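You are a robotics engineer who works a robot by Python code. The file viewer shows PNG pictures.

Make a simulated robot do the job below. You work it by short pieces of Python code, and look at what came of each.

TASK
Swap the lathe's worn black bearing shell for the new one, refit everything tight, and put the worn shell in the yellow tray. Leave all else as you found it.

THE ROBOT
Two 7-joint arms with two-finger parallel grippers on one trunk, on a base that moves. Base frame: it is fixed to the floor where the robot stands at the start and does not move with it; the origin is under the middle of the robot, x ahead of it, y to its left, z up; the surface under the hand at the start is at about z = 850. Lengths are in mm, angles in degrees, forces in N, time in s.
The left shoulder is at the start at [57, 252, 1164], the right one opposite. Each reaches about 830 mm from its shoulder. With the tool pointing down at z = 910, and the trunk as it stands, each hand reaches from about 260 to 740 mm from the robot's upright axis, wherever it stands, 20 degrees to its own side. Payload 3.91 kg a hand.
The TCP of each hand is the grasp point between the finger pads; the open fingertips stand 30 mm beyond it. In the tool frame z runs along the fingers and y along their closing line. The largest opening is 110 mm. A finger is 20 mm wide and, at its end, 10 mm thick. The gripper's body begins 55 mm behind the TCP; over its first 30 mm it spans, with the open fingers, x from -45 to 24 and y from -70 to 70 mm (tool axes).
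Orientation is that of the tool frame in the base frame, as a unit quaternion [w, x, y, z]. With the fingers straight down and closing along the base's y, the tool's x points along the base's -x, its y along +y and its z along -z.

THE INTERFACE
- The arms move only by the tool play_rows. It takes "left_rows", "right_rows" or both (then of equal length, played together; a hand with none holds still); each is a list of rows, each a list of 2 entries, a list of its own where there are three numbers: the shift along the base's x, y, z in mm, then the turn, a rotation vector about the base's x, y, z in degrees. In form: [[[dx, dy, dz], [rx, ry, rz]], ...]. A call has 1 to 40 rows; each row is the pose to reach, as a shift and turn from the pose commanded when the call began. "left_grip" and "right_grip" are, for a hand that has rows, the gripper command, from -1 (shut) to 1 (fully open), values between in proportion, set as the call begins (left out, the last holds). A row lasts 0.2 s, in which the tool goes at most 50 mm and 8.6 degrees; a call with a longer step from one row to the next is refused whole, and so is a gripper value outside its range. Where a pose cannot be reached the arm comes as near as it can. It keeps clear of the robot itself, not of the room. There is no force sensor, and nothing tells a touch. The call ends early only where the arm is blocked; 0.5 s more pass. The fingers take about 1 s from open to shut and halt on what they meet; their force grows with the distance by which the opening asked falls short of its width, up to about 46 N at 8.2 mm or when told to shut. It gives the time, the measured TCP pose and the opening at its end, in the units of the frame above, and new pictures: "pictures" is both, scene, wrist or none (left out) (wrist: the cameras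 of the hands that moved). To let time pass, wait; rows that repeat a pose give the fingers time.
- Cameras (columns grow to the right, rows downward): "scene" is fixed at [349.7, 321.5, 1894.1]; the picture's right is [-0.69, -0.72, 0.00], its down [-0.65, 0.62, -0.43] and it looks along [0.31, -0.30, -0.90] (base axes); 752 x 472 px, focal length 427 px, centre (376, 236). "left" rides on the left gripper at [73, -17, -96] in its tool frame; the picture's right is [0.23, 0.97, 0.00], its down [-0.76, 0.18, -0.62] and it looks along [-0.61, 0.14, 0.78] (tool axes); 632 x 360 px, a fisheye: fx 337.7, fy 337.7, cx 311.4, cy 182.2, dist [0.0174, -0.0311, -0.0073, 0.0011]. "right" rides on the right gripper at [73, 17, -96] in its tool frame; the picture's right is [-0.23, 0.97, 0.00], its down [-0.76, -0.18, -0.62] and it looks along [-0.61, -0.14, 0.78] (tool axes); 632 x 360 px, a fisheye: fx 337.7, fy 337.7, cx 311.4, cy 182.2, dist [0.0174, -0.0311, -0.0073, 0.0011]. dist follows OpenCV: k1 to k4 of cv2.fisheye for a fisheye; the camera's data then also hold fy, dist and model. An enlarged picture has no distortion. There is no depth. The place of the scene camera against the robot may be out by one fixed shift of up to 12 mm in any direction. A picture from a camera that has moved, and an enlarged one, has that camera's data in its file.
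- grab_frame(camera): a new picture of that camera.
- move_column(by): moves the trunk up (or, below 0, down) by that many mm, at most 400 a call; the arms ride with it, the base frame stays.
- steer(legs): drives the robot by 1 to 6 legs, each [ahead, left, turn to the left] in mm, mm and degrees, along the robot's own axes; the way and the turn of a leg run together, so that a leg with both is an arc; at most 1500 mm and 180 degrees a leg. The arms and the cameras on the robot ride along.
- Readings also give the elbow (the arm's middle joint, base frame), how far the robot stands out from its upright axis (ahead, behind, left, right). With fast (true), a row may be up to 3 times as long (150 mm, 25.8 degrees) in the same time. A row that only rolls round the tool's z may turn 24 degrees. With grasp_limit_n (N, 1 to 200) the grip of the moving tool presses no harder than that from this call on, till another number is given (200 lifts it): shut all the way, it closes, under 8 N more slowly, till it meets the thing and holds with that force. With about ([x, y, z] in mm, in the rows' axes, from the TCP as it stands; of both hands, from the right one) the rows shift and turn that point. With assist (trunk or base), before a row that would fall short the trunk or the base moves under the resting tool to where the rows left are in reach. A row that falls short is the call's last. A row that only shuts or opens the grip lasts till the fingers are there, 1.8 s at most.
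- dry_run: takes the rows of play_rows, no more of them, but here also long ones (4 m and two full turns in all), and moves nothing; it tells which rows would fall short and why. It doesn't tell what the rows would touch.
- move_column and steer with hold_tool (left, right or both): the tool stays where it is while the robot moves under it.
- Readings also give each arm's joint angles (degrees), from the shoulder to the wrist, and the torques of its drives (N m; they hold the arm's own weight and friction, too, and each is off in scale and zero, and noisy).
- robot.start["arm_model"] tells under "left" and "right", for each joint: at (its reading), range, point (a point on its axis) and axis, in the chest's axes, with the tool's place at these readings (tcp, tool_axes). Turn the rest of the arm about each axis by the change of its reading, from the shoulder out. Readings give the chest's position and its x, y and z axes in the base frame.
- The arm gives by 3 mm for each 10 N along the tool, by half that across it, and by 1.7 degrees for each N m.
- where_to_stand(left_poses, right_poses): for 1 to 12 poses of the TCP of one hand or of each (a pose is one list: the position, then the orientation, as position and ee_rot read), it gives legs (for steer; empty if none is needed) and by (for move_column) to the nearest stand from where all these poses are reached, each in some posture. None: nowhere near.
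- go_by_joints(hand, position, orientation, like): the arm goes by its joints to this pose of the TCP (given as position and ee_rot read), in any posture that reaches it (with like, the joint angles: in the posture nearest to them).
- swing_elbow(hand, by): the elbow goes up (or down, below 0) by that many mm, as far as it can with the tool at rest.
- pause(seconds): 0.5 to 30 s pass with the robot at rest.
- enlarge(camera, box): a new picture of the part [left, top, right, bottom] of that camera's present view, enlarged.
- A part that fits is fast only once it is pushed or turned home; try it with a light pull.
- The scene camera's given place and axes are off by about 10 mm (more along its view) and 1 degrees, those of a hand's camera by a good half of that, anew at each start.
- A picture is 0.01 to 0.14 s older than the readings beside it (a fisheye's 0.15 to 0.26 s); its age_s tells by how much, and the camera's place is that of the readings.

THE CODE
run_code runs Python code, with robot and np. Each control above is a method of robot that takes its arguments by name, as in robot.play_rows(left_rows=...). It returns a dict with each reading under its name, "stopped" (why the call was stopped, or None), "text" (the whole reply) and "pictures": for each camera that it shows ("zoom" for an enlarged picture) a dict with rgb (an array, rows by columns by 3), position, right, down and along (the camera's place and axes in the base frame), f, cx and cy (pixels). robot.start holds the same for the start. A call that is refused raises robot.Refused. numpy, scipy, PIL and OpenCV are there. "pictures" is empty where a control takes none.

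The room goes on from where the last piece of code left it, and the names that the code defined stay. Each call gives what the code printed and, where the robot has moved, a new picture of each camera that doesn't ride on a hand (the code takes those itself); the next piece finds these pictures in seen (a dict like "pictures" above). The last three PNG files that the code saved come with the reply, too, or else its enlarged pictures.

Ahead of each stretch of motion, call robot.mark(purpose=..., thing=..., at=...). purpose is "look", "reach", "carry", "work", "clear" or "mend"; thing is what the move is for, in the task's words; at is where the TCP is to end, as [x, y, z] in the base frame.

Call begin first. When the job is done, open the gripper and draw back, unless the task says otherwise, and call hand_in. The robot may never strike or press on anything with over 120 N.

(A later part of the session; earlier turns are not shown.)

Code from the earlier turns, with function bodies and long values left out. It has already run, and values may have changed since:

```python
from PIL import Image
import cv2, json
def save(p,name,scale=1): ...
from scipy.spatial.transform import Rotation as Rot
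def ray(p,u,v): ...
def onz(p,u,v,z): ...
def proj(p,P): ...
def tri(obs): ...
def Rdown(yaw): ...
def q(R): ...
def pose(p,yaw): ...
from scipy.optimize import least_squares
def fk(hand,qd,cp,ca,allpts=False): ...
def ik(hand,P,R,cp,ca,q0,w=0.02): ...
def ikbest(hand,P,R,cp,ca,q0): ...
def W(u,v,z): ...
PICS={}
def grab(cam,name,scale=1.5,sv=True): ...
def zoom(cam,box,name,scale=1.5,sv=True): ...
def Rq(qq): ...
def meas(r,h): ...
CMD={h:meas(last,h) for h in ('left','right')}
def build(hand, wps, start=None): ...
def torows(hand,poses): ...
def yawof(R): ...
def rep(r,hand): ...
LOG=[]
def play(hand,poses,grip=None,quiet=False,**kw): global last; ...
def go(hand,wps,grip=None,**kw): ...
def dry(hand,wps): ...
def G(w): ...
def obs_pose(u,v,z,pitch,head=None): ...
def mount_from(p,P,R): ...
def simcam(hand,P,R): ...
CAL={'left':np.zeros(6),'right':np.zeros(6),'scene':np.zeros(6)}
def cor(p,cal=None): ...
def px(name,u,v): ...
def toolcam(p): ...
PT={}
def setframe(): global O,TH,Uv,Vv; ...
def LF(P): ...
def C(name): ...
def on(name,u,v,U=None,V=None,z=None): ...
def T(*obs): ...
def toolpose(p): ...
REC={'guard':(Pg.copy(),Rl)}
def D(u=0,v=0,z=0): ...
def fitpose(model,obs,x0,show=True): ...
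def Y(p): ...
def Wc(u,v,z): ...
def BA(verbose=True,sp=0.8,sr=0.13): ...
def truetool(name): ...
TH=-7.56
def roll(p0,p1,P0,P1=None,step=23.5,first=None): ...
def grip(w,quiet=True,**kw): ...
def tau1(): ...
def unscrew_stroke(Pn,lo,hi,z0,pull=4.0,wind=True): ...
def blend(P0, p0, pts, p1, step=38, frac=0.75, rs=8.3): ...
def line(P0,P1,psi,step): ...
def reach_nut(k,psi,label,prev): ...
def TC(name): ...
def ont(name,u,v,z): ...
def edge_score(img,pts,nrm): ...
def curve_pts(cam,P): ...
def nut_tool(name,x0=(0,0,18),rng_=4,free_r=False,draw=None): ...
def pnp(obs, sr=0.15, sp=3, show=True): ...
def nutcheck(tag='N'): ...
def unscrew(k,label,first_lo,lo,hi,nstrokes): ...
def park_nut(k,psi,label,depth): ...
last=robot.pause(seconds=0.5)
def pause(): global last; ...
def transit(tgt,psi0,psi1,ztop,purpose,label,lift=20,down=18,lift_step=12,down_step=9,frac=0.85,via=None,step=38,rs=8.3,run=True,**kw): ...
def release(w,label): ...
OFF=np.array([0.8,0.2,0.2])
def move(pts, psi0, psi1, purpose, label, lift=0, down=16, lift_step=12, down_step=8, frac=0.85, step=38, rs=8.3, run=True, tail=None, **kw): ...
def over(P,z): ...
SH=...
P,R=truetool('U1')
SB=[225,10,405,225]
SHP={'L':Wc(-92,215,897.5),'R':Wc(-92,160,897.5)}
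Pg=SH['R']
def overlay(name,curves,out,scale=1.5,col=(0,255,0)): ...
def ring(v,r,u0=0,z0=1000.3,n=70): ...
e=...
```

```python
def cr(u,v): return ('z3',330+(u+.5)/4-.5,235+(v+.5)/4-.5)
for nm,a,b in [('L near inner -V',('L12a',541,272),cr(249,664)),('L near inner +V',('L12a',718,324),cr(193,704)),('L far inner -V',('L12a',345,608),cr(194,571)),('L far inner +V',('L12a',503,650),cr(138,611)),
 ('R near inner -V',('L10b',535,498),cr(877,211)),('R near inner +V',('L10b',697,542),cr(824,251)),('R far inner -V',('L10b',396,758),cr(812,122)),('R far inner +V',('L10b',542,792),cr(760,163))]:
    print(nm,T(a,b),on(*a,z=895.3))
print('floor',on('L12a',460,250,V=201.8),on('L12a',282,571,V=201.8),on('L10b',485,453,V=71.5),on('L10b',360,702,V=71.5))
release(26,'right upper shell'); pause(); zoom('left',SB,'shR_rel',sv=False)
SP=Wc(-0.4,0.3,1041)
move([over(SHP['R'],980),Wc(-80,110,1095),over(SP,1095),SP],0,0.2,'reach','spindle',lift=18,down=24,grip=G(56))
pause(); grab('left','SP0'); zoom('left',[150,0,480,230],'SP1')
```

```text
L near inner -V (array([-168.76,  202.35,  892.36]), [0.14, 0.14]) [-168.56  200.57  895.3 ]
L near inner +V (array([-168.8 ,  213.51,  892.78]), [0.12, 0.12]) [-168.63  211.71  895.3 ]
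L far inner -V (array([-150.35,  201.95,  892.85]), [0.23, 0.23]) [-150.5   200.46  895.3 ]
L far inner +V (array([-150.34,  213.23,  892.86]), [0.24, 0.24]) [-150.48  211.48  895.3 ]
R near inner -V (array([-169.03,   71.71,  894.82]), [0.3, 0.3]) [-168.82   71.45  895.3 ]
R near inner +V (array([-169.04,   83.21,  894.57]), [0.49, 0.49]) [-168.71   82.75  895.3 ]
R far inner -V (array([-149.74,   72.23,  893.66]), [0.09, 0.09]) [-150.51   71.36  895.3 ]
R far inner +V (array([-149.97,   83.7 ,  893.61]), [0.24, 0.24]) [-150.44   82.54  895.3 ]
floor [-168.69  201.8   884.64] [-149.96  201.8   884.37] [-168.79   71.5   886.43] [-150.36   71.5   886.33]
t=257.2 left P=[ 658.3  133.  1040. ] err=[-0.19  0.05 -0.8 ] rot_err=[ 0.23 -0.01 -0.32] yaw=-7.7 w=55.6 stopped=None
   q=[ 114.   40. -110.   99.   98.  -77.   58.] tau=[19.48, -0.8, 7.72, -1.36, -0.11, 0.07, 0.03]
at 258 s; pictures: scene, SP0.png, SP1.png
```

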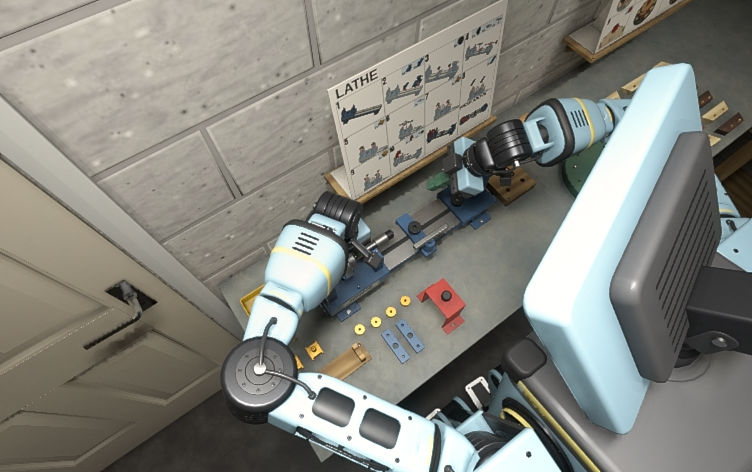

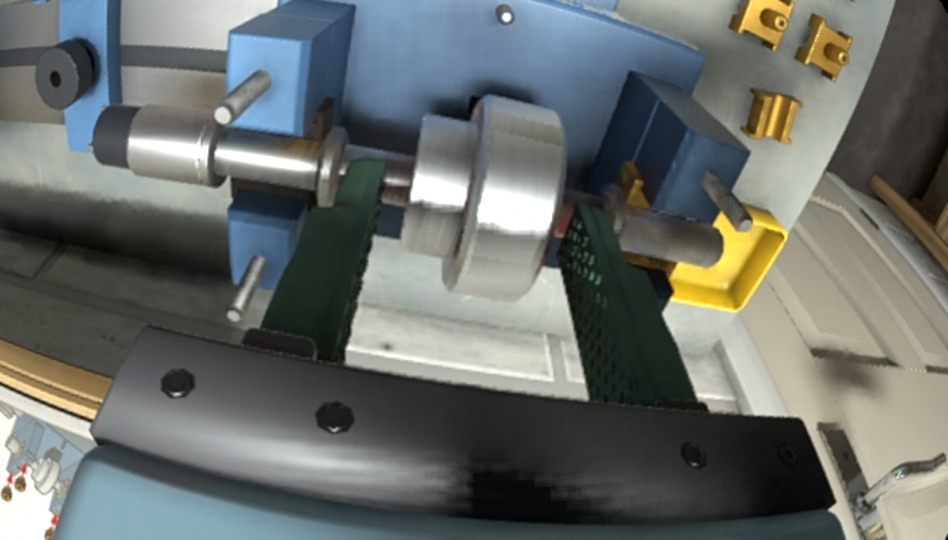

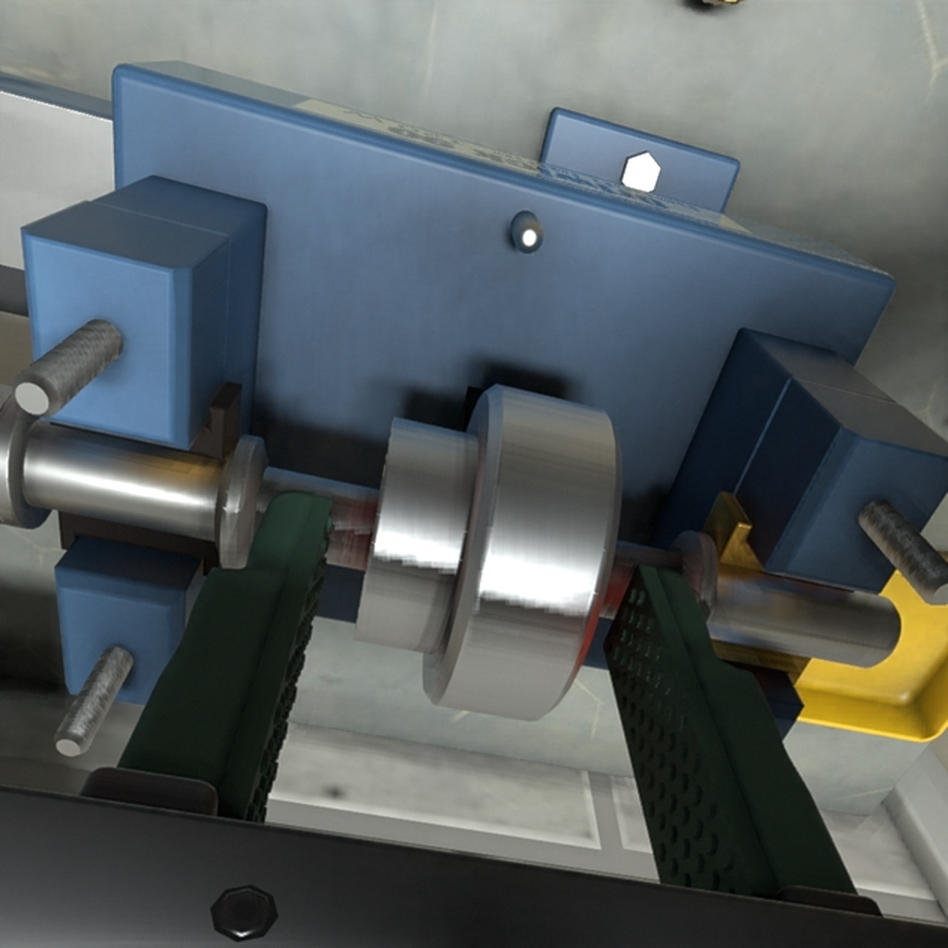

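```python
pnp([('SP1',(-31,-65,1040.4),31,398),('SP1',(31,-65,1040.4),68,747),('SP1',(-51.1,0.2,963.5),529,238),('SP1',(-42.4,-76.7,951),154,176),('SP1',(-42.4,-53.3,951),267,205),('SP1',(-42.4,53.3,951),745,328),('SP1',(-59.8,40.1,861.7),641,174)])
P,R=truetool('SP1'); print(P-CMD['left'][0],LF(P),yawof(R)-TH,R.as_matrix()[:2,2]*57.3)
Pg=SP.copy(); robot.mark(purpose='reach',thing='spindle',at=Pg.round().tolist())
play('left',[(Pg,Y(0.3))],grip=-1); REC['sp']=(Pg,0.3)
pause(); zoom('left',[150,0,480,230],'sp_g',sv=False); grab('left','sp_g_full',sv=False)
if 38<last['left_grip_width']<44:
    robot.mark(purpose='carry',thing='spindle',at=(Pg+[0,0,70]).round().tolist())
    play('left',line(Pg,Pg+[0,0,20],0.3,5)+line(Pg+[0,0,20],Pg+[0,0,70],0.3,13))
    pause(); zoom('left',[150,0,480,230],'sp_up',sv=False); zoom('right',[405,60,555,260],'R11')
    Image.fromarray(np.hstack([PICS[k]['rgb'] for k in ('sp_g','sp_up')])).save('cmp.png')
```

```text
res [ 0.2 -0.4  0.2  0.2  1.6 -0.7 -2.4  0.1 -0.1  0.7 -1.9  0.2  1.3  0.3] e [ 0.97  0.38 -1.19 -0.05 -0.03 -0.01]
[-0.03  0.28  0.97] [  -1.24    0.27 1041.77] -0.29388138162027033 [0.08 0.09]
t=258.5 left P=[ 657.7  132.5 1041. ] err=[-0.79 -0.45  0.2 ] rot_err=[ 0.11 -0.12  0.04] yaw=-7.2 w=39.5 stopped=None
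   q=[ 114.   40. -110.   99.   98.  -77.   59.] tau=[18.62, -0.4, 7.4, -1.51, -0.04, 0.01, -0.01]
t=261.1 left P=[ 658.9  133.3 1109. ] err=[ 0.41  0.35 -1.8 ] rot_err=[0.14 0.34 0.04] yaw=-7.2 w=39.5 stopped=None
   q=[ 122.   40. -107.   98.  104.  -84.   57.] tau=[23.12, -1.13, 10.57, -2.53, -0.07, 0.04, -0.01]
at 262 s; pictures: scene, R11.png, cmp.png
```

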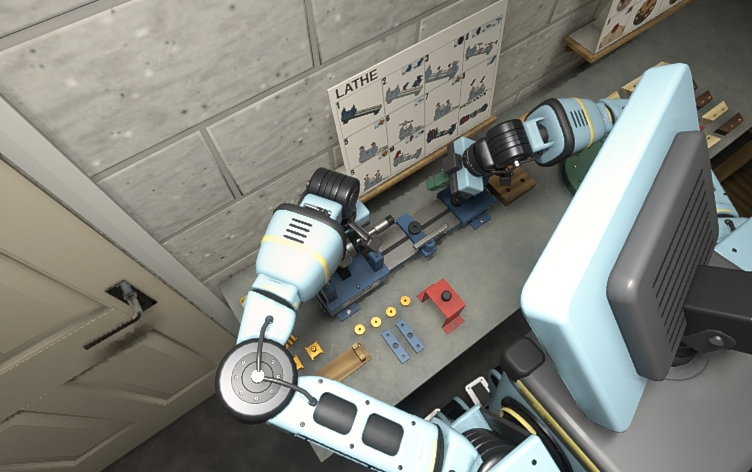

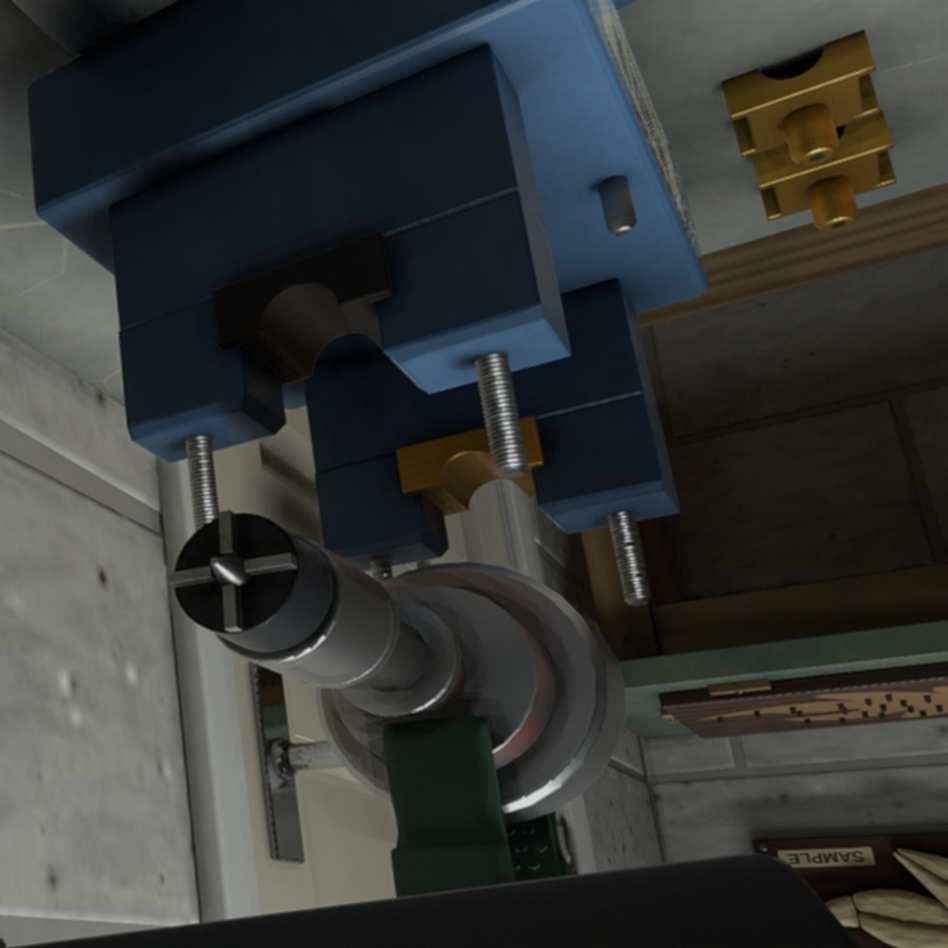

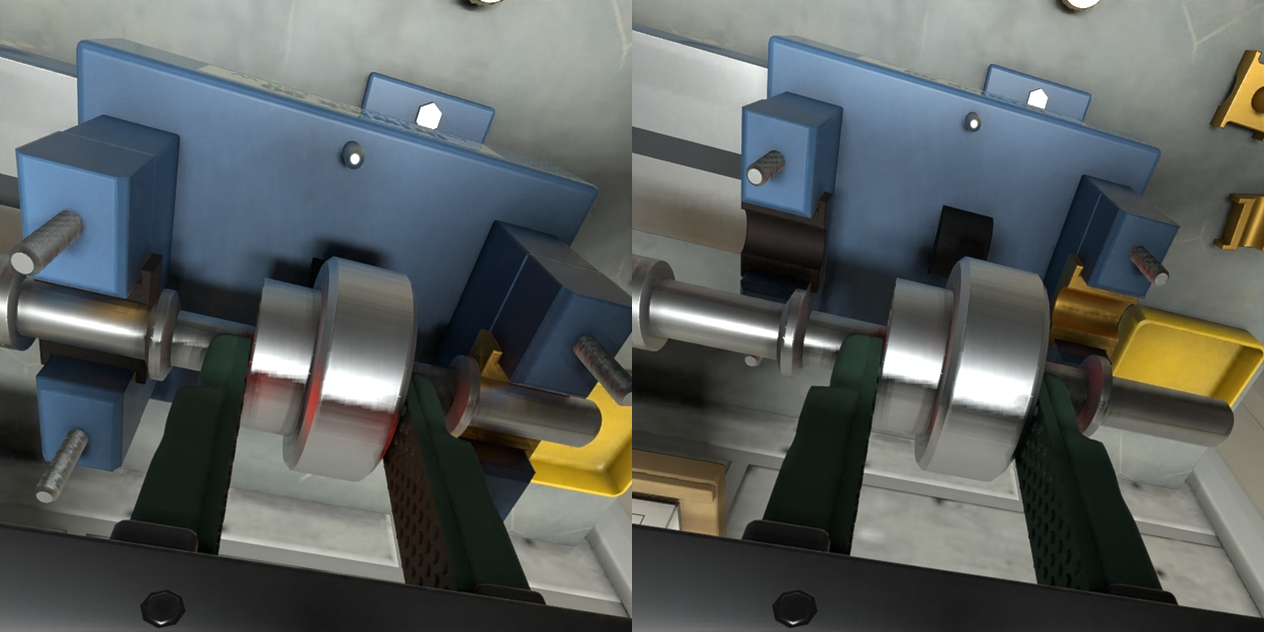

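```python
SPP=Pg+D(-159.3,142.4,-107.3)
ok=move([Pg+D(-95,5,72),Pg+D(-150,120,10),over(SPP,1000),SPP],0.3,0.2,'carry','spindle',down=20,down_step=4,step=30)
pause(); rep(last,'left'); grab('left','sp_p_full'); zoom('left',[150,0,480,230],'sp_p')
```

```text
t=265.7 left P=[519.1 295.7 934.9] err=[-0.21  0.63  1.4 ] rot_err=[0.14 0.34 0.02] yaw=-7.3 w=39.5 stopped=None
   q=[ 113.   75. -125.  129.   76.  -69.   58.] tau=[11.67, -2.15, 7.54, 1.09, -0.33, 0.8, -0.07]
t=266.2 left P=[519.1 295.7 934.9] err=[-0.21  0.63  1.4 ] rot_err=[0.14 0.34 0.02] yaw=-7.3 w=39.5 stopped=None
   q=[ 113.   75. -125.  129.   76.  -69.   58.] tau=[11.8, -2.11, 7.29, 0.65, -0.4, 0.81, 0.01]
at 266 s; pictures: scene, sp_p_full.png, sp_p.png
```

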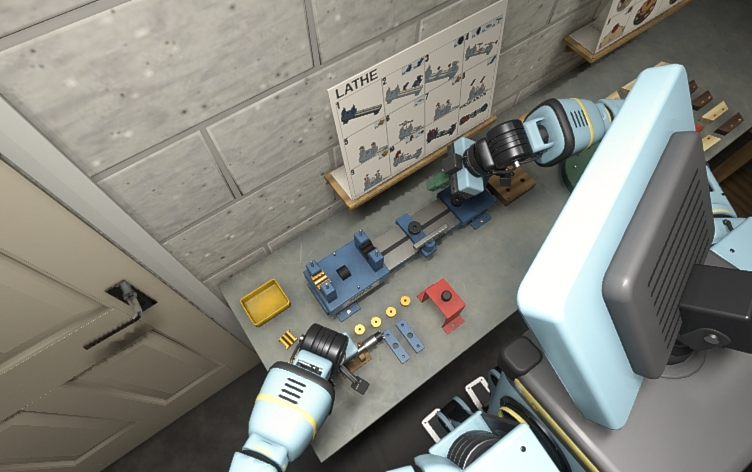

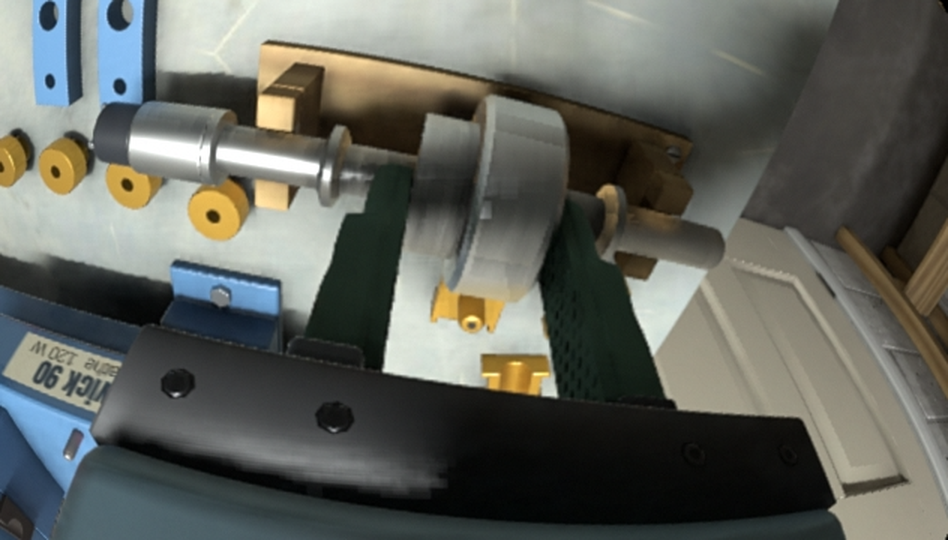

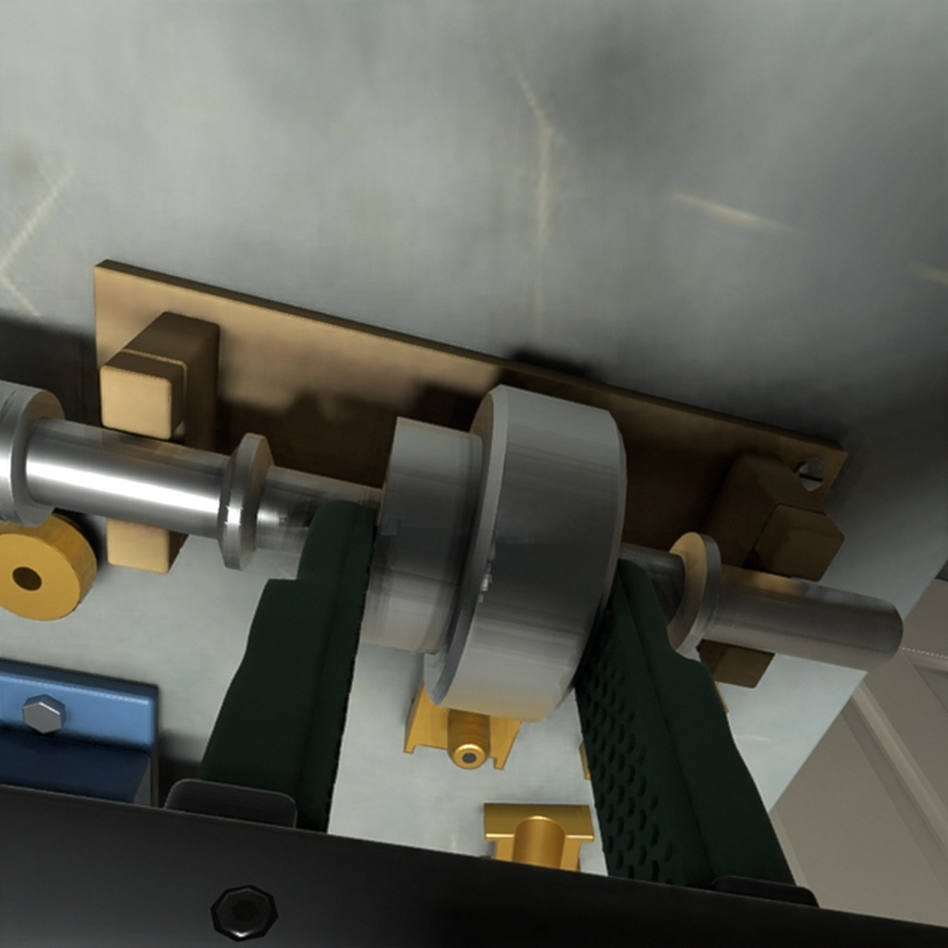

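```python
release(54,'spindle'); pause(); zoom('left',[150,0,480,230],'sp_rel',sv=False); rep(last,'left')
LS=Wc(-0.3,-64.6,1019.5)
move([over(SPP,1000),Wc(-80,30,1090),over(LS,1090),LS],0.2,0.3,'reach','worn black bearing shell',lift=26,down=26,grip=G(54))
pause(); zoom('left',SB,'W0')
Image.fromarray(np.hstack([PICS[k]['rgb'] for k in ('sp_p','sp_rel')])).save('cmp.png')
```

```text
t=267.6 left P=[520.  294.6 933.2] err=[ 0.69 -0.47 -0.3 ] rot_err=[0.14 0.34 0.02] yaw=-7.3 w=53.4 stopped=None
   q=[ 113.   75. -125.  129.   76.  -69.   58.] tau=[10.39, -0.93, 5.92, 0.66, -0.06, -0.02, -0.02]
t=271.8 left P=[ 650.1   67.7 1019.6] err=[ 0.05 -0.9   0.3 ] rot_err=[0.01 0.23 0.04] yaw=-7.2 w=53.4 stopped=None
   q=[ 113.   30. -111.   96.   98.  -74.   64.] tau=[19.22, 0.38, 7.46, -1.59, -0.06, -0.03, -0.12]
at 272 s; pictures: scene, W0.png, cmp.png
```

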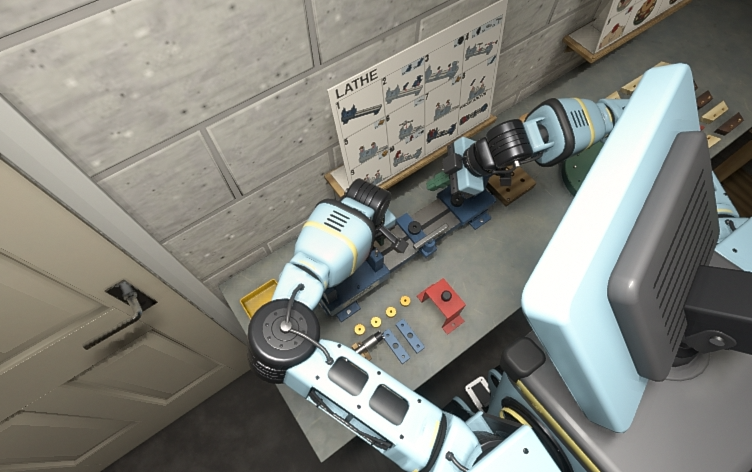

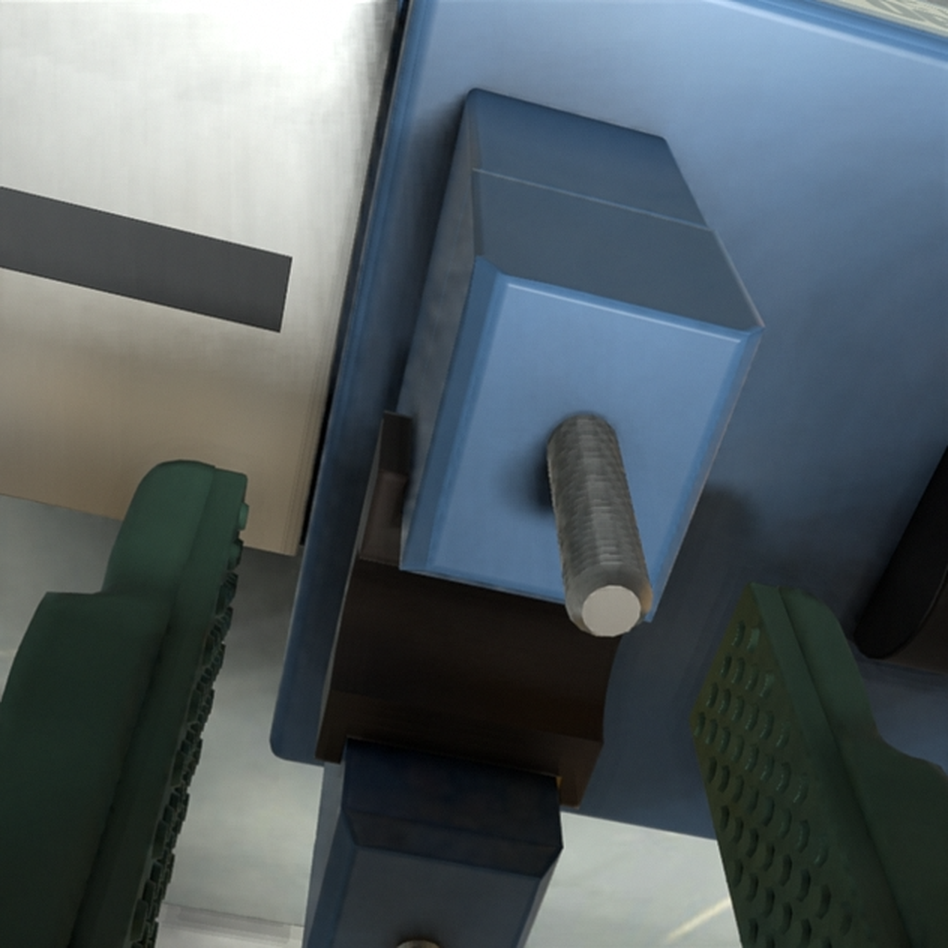

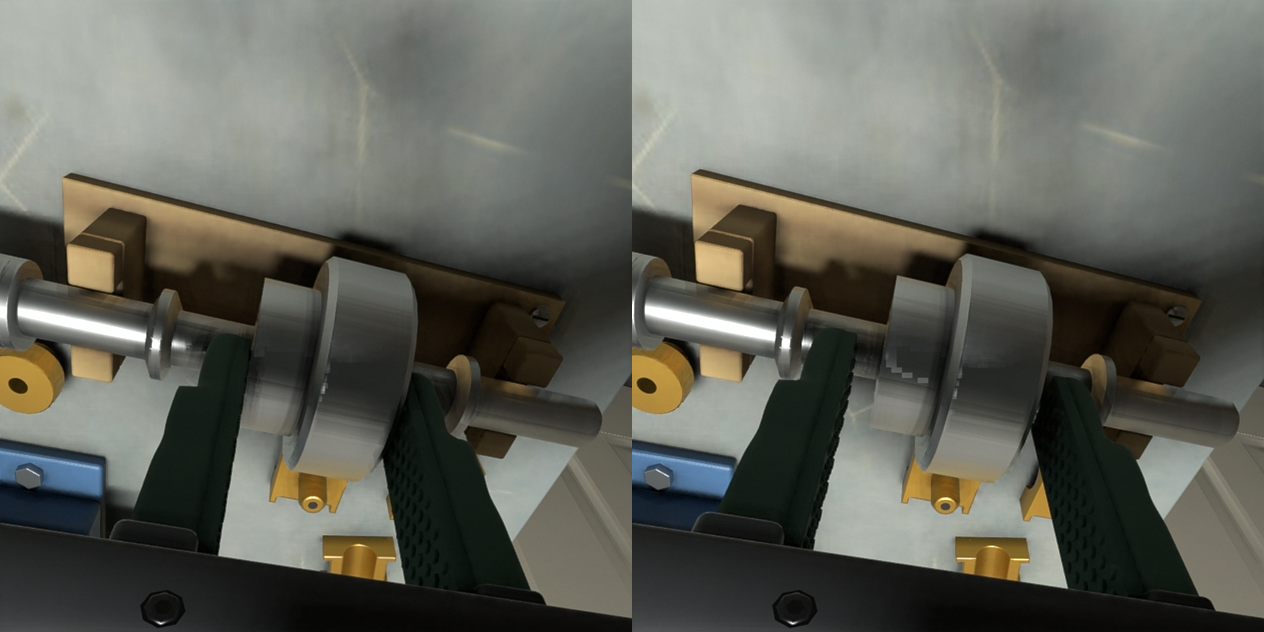

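```python
print('tray rim',T(('L1b',290,520),('L2c',228,488)),T(('L1b',745,612),('L2c',545,565)),T(('L1b',668,902),('L2c',436,773)),T(('L1b',241,822),('L2c',148,716)))
Pg=LS.copy(); robot.mark(purpose='reach',thing='worn black bearing shell',at=Pg.round().tolist())
play('left',[(Pg,Y(0.3))],grip=-1); REC['ls']=(Pg,0.3)
pause(); zoom('left',SB,'ls_g',sv=False); grab('left','ls_g_full',sv=False)
TR=Wc(72,194,886.5)
if 26<last['left_grip_width']<32:
    robot.mark(purpose='carry',thing='worn black bearing shell',at=TR.round().tolist())
    play('left',line(Pg,Pg+[0,0,32],0.3,5.5)); pause()
    zoom('left',SB,'ls_up',sv=False); zoom('right',[420,70,530,190],'R12')
    Image.fromarray(np.hstack([PICS[k]['rgb'] for k in ('ls_g','ls_up')])).save('cmp.png')
    move([over(Pg,1096),Wc(20,130,1096),Wc(65,190,990),over(TR,940),TR],0.3,0,'carry','worn black bearing shell',down=14,down_step=5,run=False)
```

```text
tray rim (array([ 40.47, 149.82, 875.3 ]), [0.43, 0.43]) (array([ 41.99, 244.64, 876.69]), [0.19, 0.19]) (array([119.25, 245.12, 872.69]), [0.17, 0.17]) (array([114.84, 148.29, 877.47]), [0.52, 0.52])
t=273.0 left P=[ 650.1   67.8 1019.5] err=[ 0.05 -0.8   0.2 ] rot_err=[-0.11  0.12  0.15] yaw=-7.1 w=30.6 stopped=None
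   q=[ 113.   30. -111.   96.   98.  -74.   64.] tau=[19.22, 0.21, 7.32, -1.48, 0.0, -0.05, -0.01]
t=275.0 left P=[ 649.7   69.3 1051. ] err=[-0.35  0.7  -0.3 ] rot_err=[-0.11  0.01  0.15] yaw=-7.1 w=30.6 stopped=None
   q=[ 115.   31. -109.   96.  100.  -77.   64.] tau=[19.36, -0.07, 7.23, -2.32, 0.07, -0.11, -0.02]
17 every row is in reach
at 276 s; pictures: scene, R12.png, cmp.png
```

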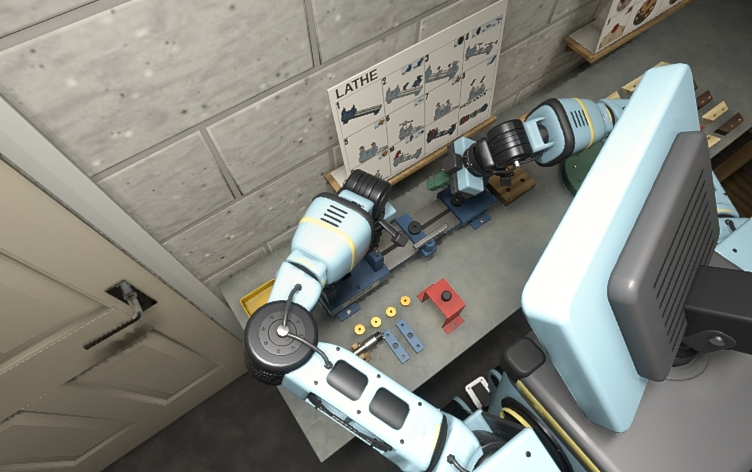

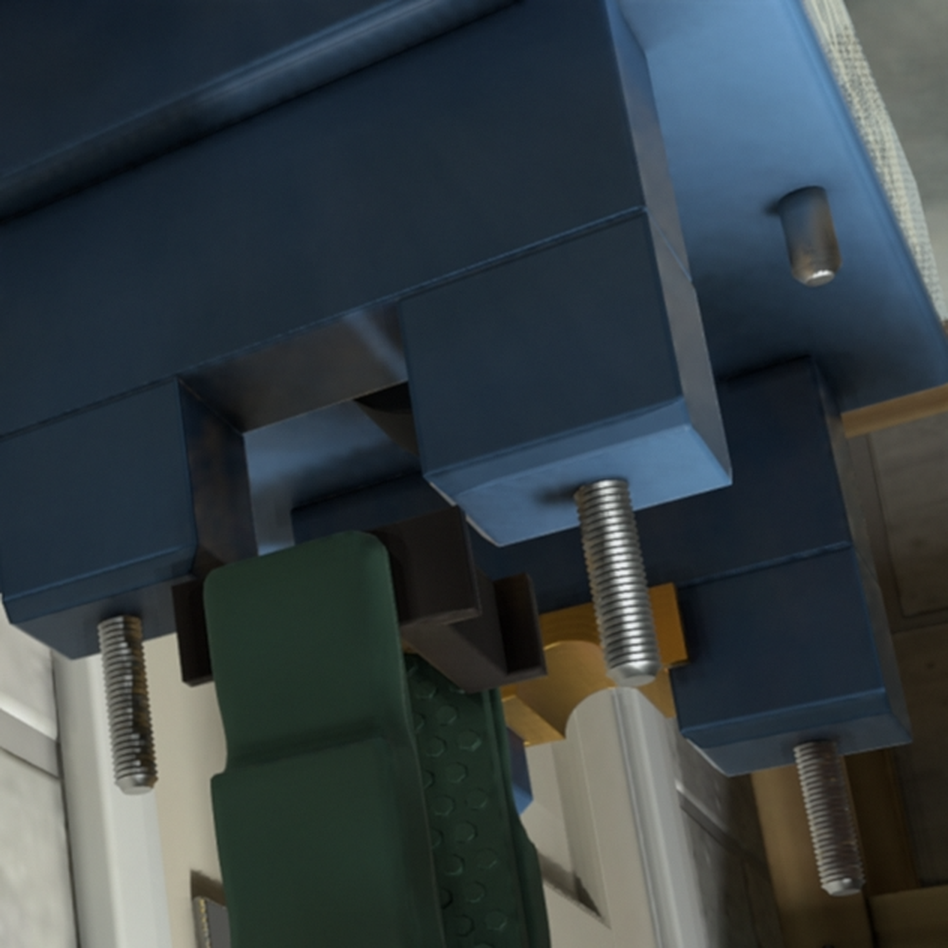

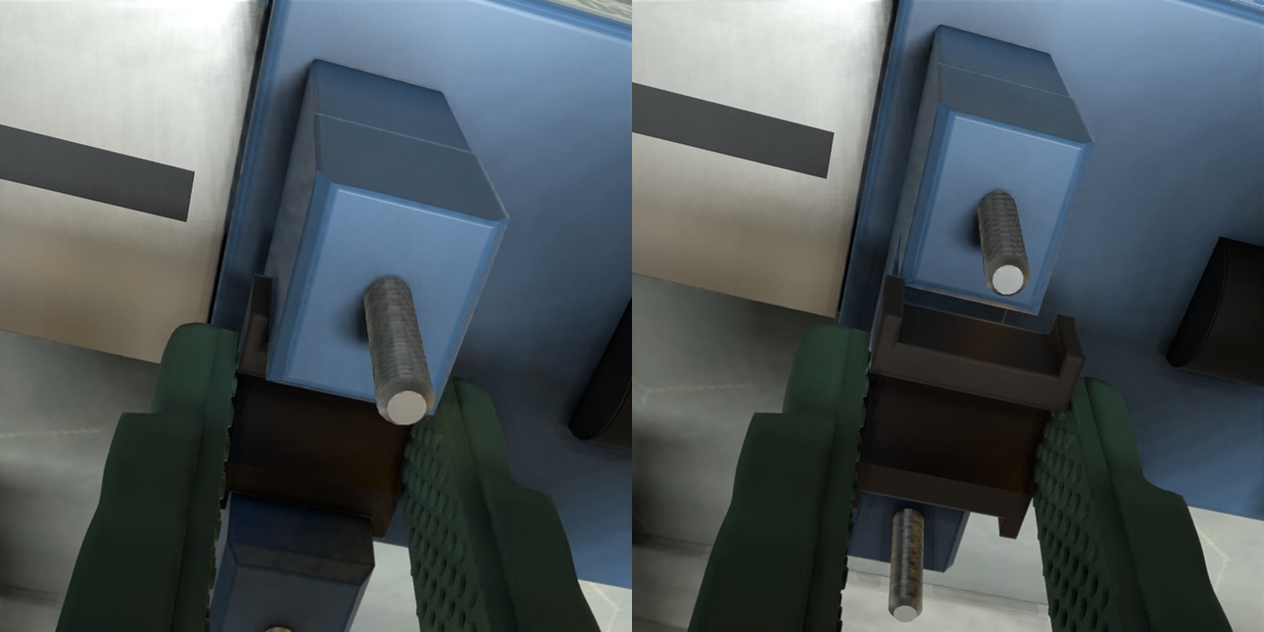

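```python
TR=Wc(76,196,886.5)
ok=move([over(Pg,1098),Wc(20,130,1096),Wc(68,191,990),over(TR,940),TR],0.3,0,'carry','worn black bearing shell',down=14,down_step=5)
pause(); grab('left','L13'); zoom('left',[200,0,440,120],'L13a')
```

```text
t=279.4 left P=[760.4 317.1 886.4] err=[0.42 0.2  0.1 ] rot_err=[-0.11  0.01 -0.01] yaw=-7.6 w=30.6 stopped=None
   q=[  96.   44. -113.   63.   99.  -64.   19.] tau=[18.98, 0.23, 6.09, -2.11, -0.14, 0.19, -0.1]
at 280 s; pictures: scene, L13.png, L13a.png
```

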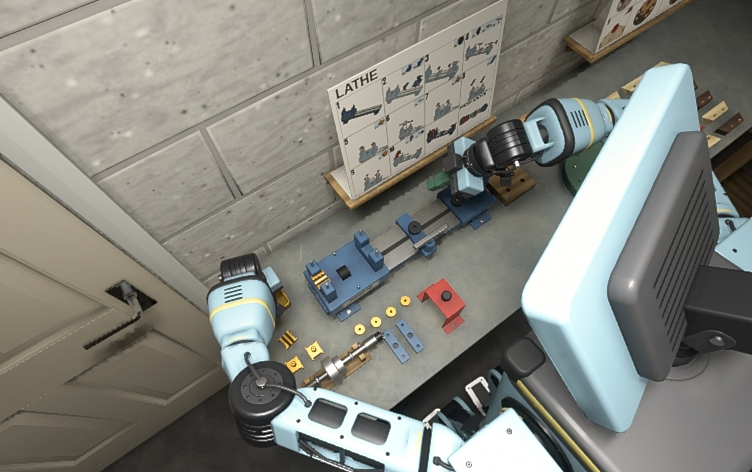

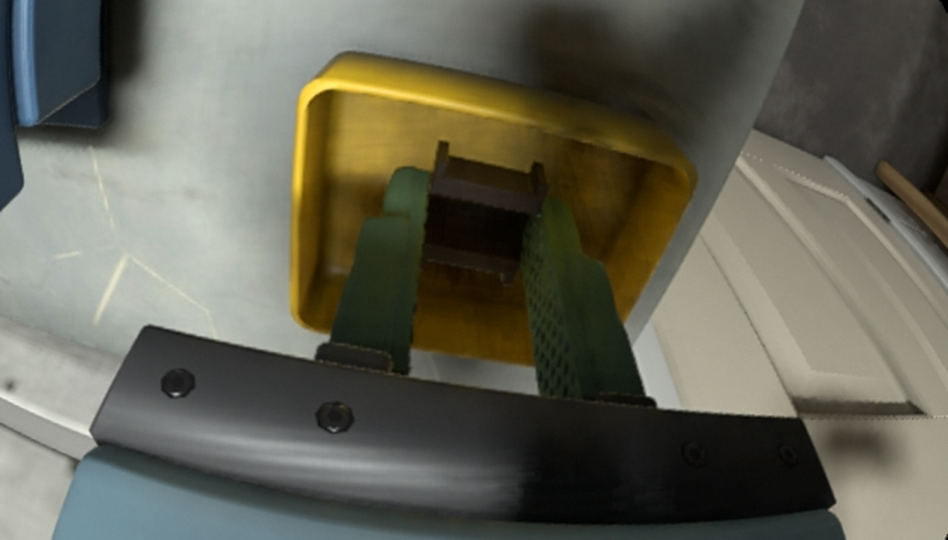

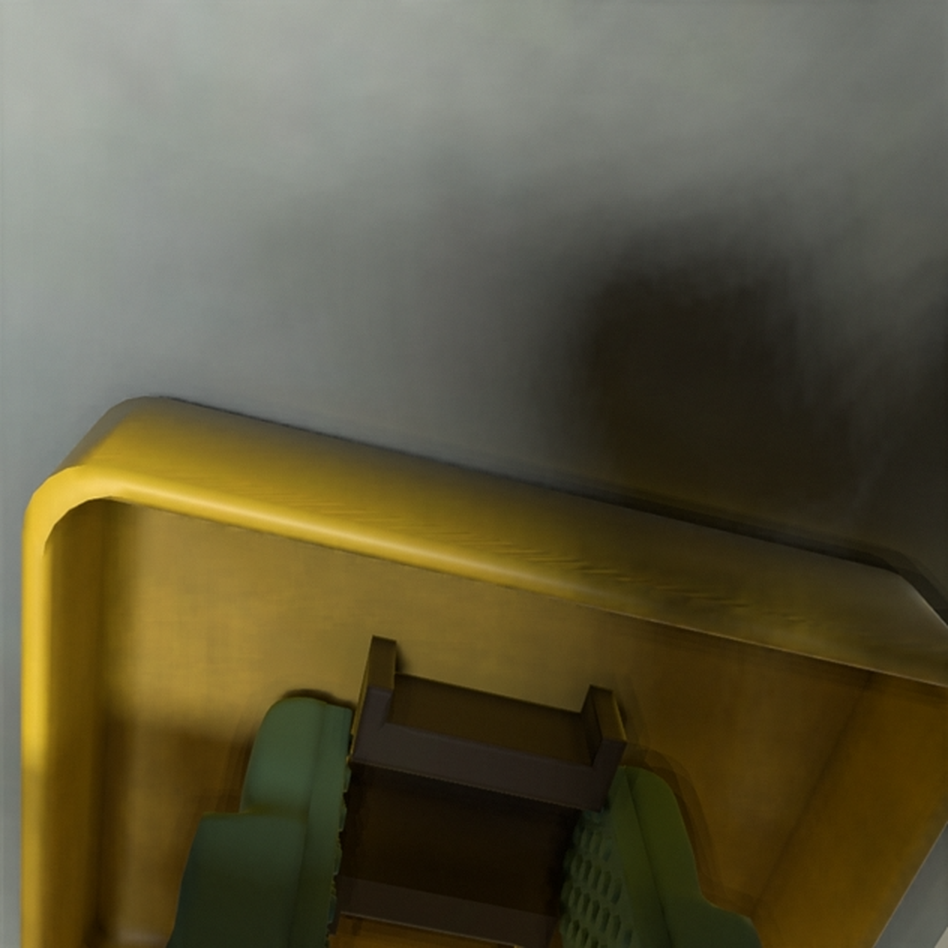

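```python
release(44,'worn black bearing shell')
NS=np.mean([PT[k] for k in('s1','s2','s3','s4')],0); NS[2]=883.3; NS=NS-OFF; psn=-85.9-TH
move([over(TR,945),over(NS,940),NS],0,psn,'reach','new bearing shell',lift=30,down=20,frac=0.95)
pause(); zoom('left',[255,70,385,210],'NS0')
```

```text
t=284.1 left P=[655.9 335.  882.8] err=[ 0.67  2.26 -0.3 ] rot_err=[-0.08 -0.08  0.2 ] yaw=-85.7 w=44.6 stopped=None
   q=[ 100.   61. -117.   94.   87.  -61.  -43.] tau=[15.08, 0.45, 6.94, -0.56, -0.08, -0.03, 0.03]
at 285 s; pictures: scene, NS0.png
```

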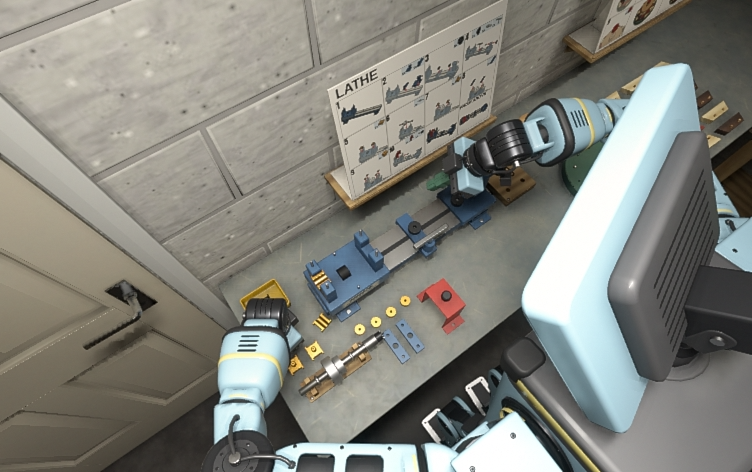

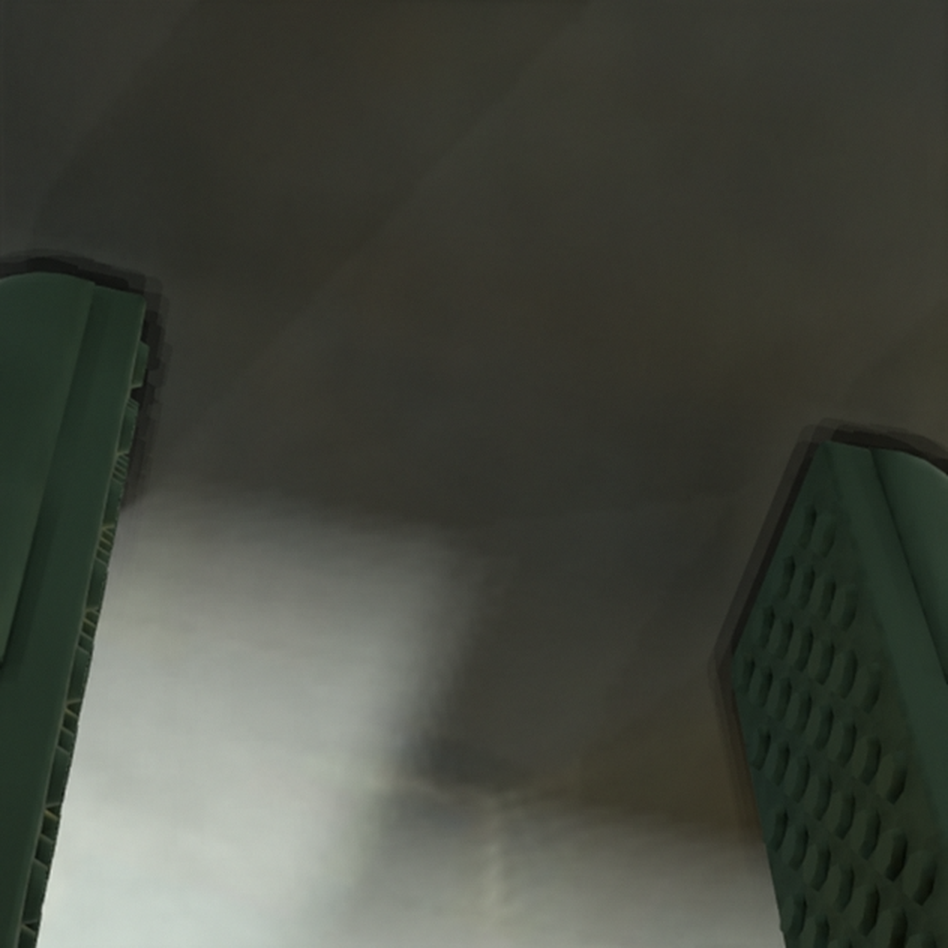

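```python
zoom('scene',[285,295,365,375],'S8'); grab('left','L14',2); print(last['text'])
poses=LOG[-1]; print(poses['text'])
```

```text
clock: 284.6
left_position: [655.8, 334.8, 882.8]
left_ee_rot: [0.001, 0.68, 0.733, 0.0]
left_grip_width: 44.6
left_joint angles: [99.9, 61.2, -117.2, 93.6, 86.9, -61.1, -43.2]
left_joint torques: [15.47, 0.84, 6.54, -0.42, -0.1, -0.07, -0.02]
left_elbow: [437.4, 494.8, 1223.0]
right_position: [627.1, -122.0, 1103.8]
right_ee_rot: [0.296, -0.409, 0.861, 0.063]
right_grip_width: 0.1
right_joint angles: [98.6, 34.4, -83.2, 110.8, -108.9, 65.2, -160.6]
right_joint torques: [16.49, 0.35, 9.14, 0.3, -0.07, -0.26, -0.05]
right_elbow: [394.8, -458.4, 1229.4]
trunk travel left (down, up): [-495.0, 19.0]
robot x, y, heading: [149.8, 1.3, -9.2]
stands out: [522.0, 280.0, 605.0, 480.0]
chest position: [153.3, 2.5, 1245.8]
chest axes: [[0.9663, -0.1554, -0.2051], [0.1588, 0.9873, 0.0], [0.2025, -0.0326, 0.9787]]
clock: 284.1
left_position: [655.9, 335.0, 882.8]
left_ee_rot: [0.001, 0.68, 0.733, 0.0]
left_grip_width: 44.6
left_joint angles: [99.9, 61.2, -117.2, 93.6, 86.9, -61.1, -43.2]
left_joint torques: [15.08, 0.45, 6.94, -0.56, -0.08, -0.03, 0.03]
left_elbow: [437.4, 494.8, 1223.0]
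right_position: [627.1, -121.9, 1103.8]
right_ee_rot: [0.296, -0.409, 0.861, 0.063]
right_grip_width: 0.1
right_joint angles: [98.6, 34.4, -83.2, 110.8, -108.9, 65.2, -160.6]
right_joint torques: [17.11, -0.09, 9.28, 0.32, -0.11, -0.28, -0.07]
right_elbow: [394.8, -458.4, 1229.4]
left joints allow a turn about the tool's z of: [120.0, -210.0]
trunk travel left (down, up): [-495.0, 19.0]
robot x, y, heading: [149.8, 1.3, -9.2]
stands out: [522.0, 280.0, 605.0, 480.0]
chest position: [153.3, 2.5, 1245.8]
chest axes: [[0.9663, -0.1554, -0.2051], [0.1588, 0.9873, 0.0], [0.2025, -0.0326, 0.9787]]
at 285 s; pictures: S8.png, L14.png
```

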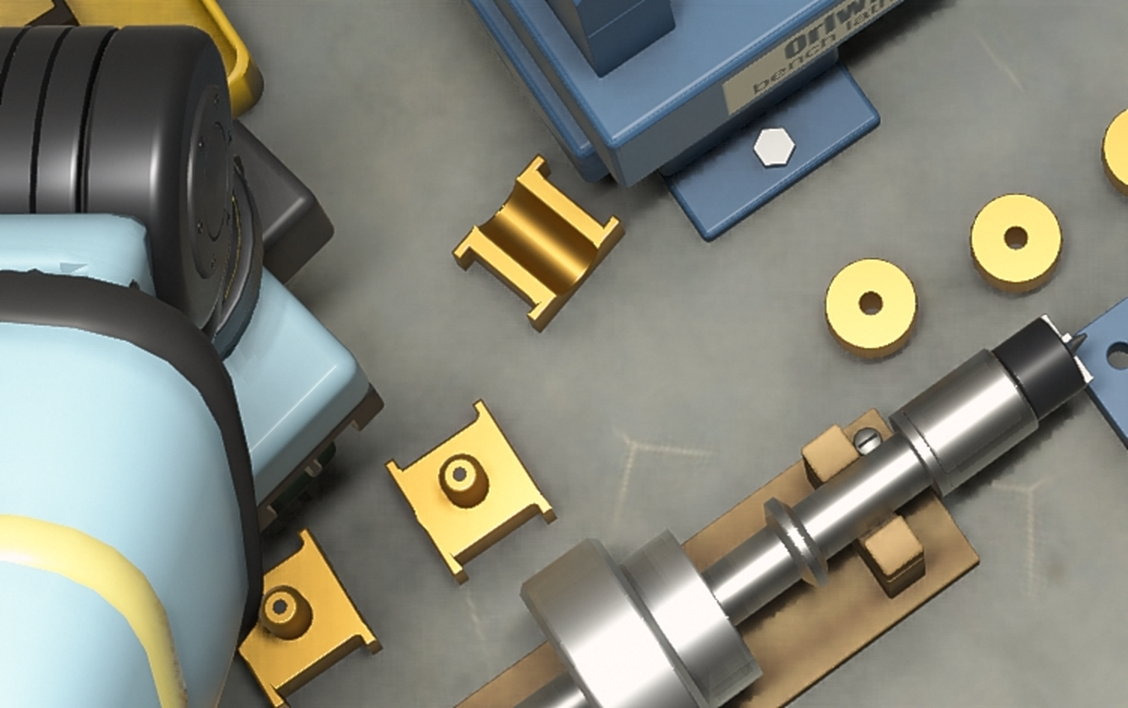

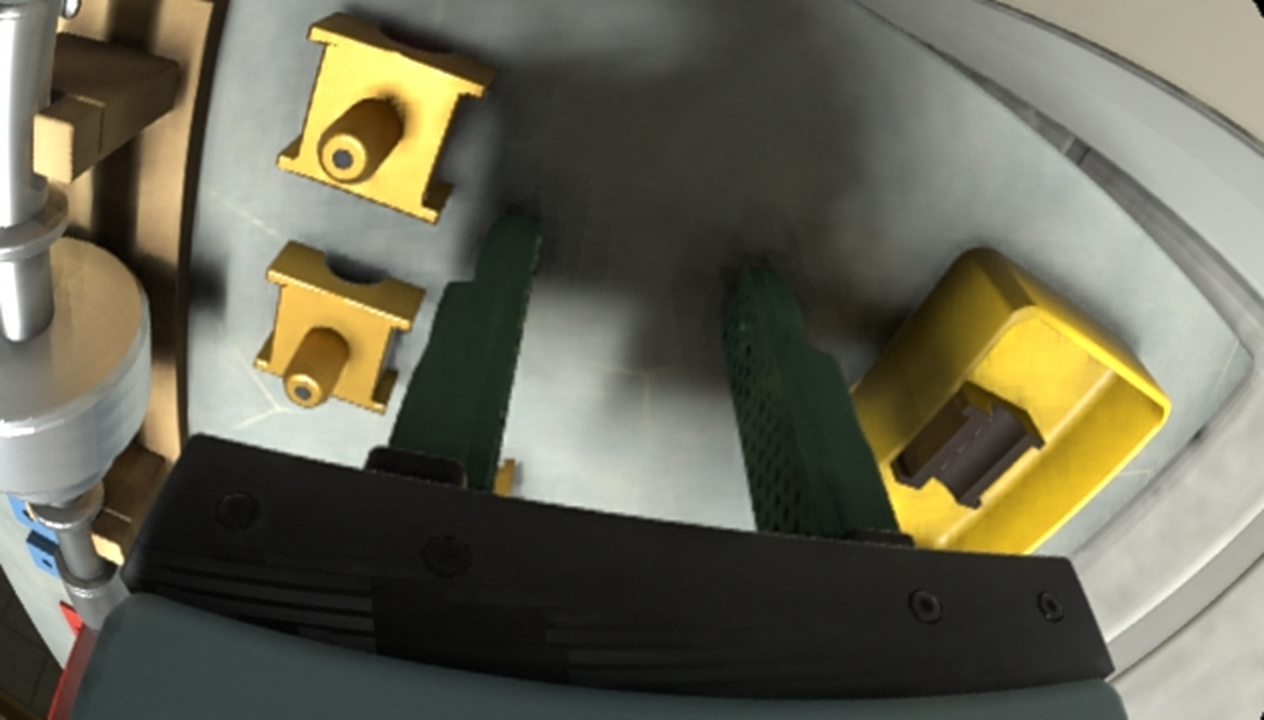

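```python
e=least_squares(lambda e:np.r_[np.concatenate([proj(cor(PICS['S8'],{'scene':CAL['scene']+e}),X)-np.array(px('S8',u,v)) for X,u,v in [(PT['bolt'],774,147),(W(-92,160,880.7),460,473),(W(-92,215,880.7),280,606),(W(-114,44,870.4),870,303),(W(-122,0,870.4),1015,237)]]),e[:3]/3,e[3:]/0.1],np.zeros(6)); print(e.x,e.fun[:10].round(1))
cS=cor(PICS['S8'],{'scene':CAL['scene']+e.x})
cs=np.array([LF(onz(cS,*px('S8',u,v),863.8)) for u,v in [(541,156),(454,254),(530,316),(616,215)]]); print(cs,cs.mean(0))
d=(cs[0]+cs[1]-cs[2]-cs[3])/2; print(np.linalg.norm(d),np.degrees(np.arctan2(d[1],d[0])))
d=(cs[1]+cs[2]-cs[0]-cs[3])/2; print(np.linalg.norm(d),np.degrees(np.arctan2(-d[0],d[1])))
print('block top corner',LF(onz(cS,*px('S8',609,150),951)),'block bottom corner',on('S8',627,187,U=-60.5),'bed end',on('S8',592,182,V=90),'foot',LF(onz(cS,*px('S8',708,241),858)))
print(on('SP1',895,278,z=951),on('SP1',113,66,z=951))
print('bed',T(('L1a',935,417),('L2c',107,118)))
# what the last reach commanded
for P,R in line(TR,TR+[0,0,30],0,12)+blend(TR+[0,0,30],0,[over(TR,945),over(NS,940),NS+[0,0,20]],psn,frac=0.95)+line(NS+[0,0,20],NS,psn,8): print(LF(P),round(yawof(R)-TH))
```

```text
[ 0.76 -0.   -2.47  0.02 -0.01 -0.1 ] [-1.1 -1.  -0.1  4.1  0.5 -2.  -0.7  0.2  1.4 -1.5]
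[[-25.29  94.61 863.8 ]
 [-34.79 129.05 863.8 ]
 [-61.55 121.11 863.8 ]
 [-51.55  86.6  863.8 ]] [-43.29 107.84 863.8 ]
27.680097400806172 16.751285570957688
35.82520080695929 15.795143893596567
block top corner [-60.32  84.64 951.  ] block bottom corner [-60.5   83.87 915.21] bed end [-51.04  90.   904.91] foot [-70.98  69.31 858.  ]
[-59.54  81.27 951.  ] [-59.02 -83.38 951.  ]
bed (array([-46.14,  90.66, 886.39]), [0.49, 0.49])
[ 75.23 195.7  896.3 ] 0
[ 75.23 195.7  906.3 ] 0
[ 75.23 195.7  916.3 ] 0
[ 75.04 195.7  927.19] -8
[ 69.53 195.8  939.53] -16
[ 54.09 196.08 943.03] -25
[ 36.57 196.4  943.04] -33
[ 18.33 196.73 942.31] -41
[  0.14 197.06 940.89] -49
[-17.04 197.37 937.8 ] -58
[-28.31 197.57 927.56] -66
[-30.68 197.62 914.01] -74
[-30.68 197.62 903.1 ] -78
[-30.68 197.62 896.43] -78
[-30.68 197.62 889.77] -78
[-30.68 197.62 883.1 ] -78
at 285 s; pictures: none, as the robot has not moved
```

```python
TILT=Rot.from_euler('y',-25,degrees=True)
psn2=16.2-90; Rn=Y(psn2)*TILT; zt=Rn.apply([0,0,1]); xh=Y(psn2).apply([1,0,0])
Sb=Wc(-43.3,107.8,850.4)
Pn2=Sb-2.5*xh+[0,0,6.9]-30*zt
pre=Pn2-32*zt
Pc=CMD['left'][0]
wps=[(Pc+[0,0,32],Y(psn),16),((Pc+pre)/2*[1,1,0]+[0,0,930],Y(psn2)*Rot.from_euler('y',-16,degrees=True),25),(Pn2-48*zt,Rn,20),(pre,Rn,10)]
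t=robot.dry_run(left_rows=torows('left',build('left',wps+[(Pn2,Rn,8)])))['text']; print(t,LF(pre),LF(Pn2))
if 'short' not in t:
    robot.mark(purpose='mend',thing='new bearing shell',at=Pn2.round().tolist())
    go('left',wps); pause(); grab('left','L15'); zoom('left',[240,50,400,210],'NS1')
```

```text
every row is in reach [-50.68 130.26 913.29] [-46.91 117.27 884.29]
t=286.9 left P=[627.5 268.  912.2] err=[ 0.95 -0.59 -1.09] rot_err=[ 0.19 -0.12  0.11] yaw=-81.2 w=44.6 stopped=None
   q=[  97.   70. -112.  104.  102.  -46.  -48.] tau=[12.88, 0.59, 6.87, -0.06, 0.2, 0.37, -0.05]
at 287 s; pictures: scene, L15.png, NS1.png
```

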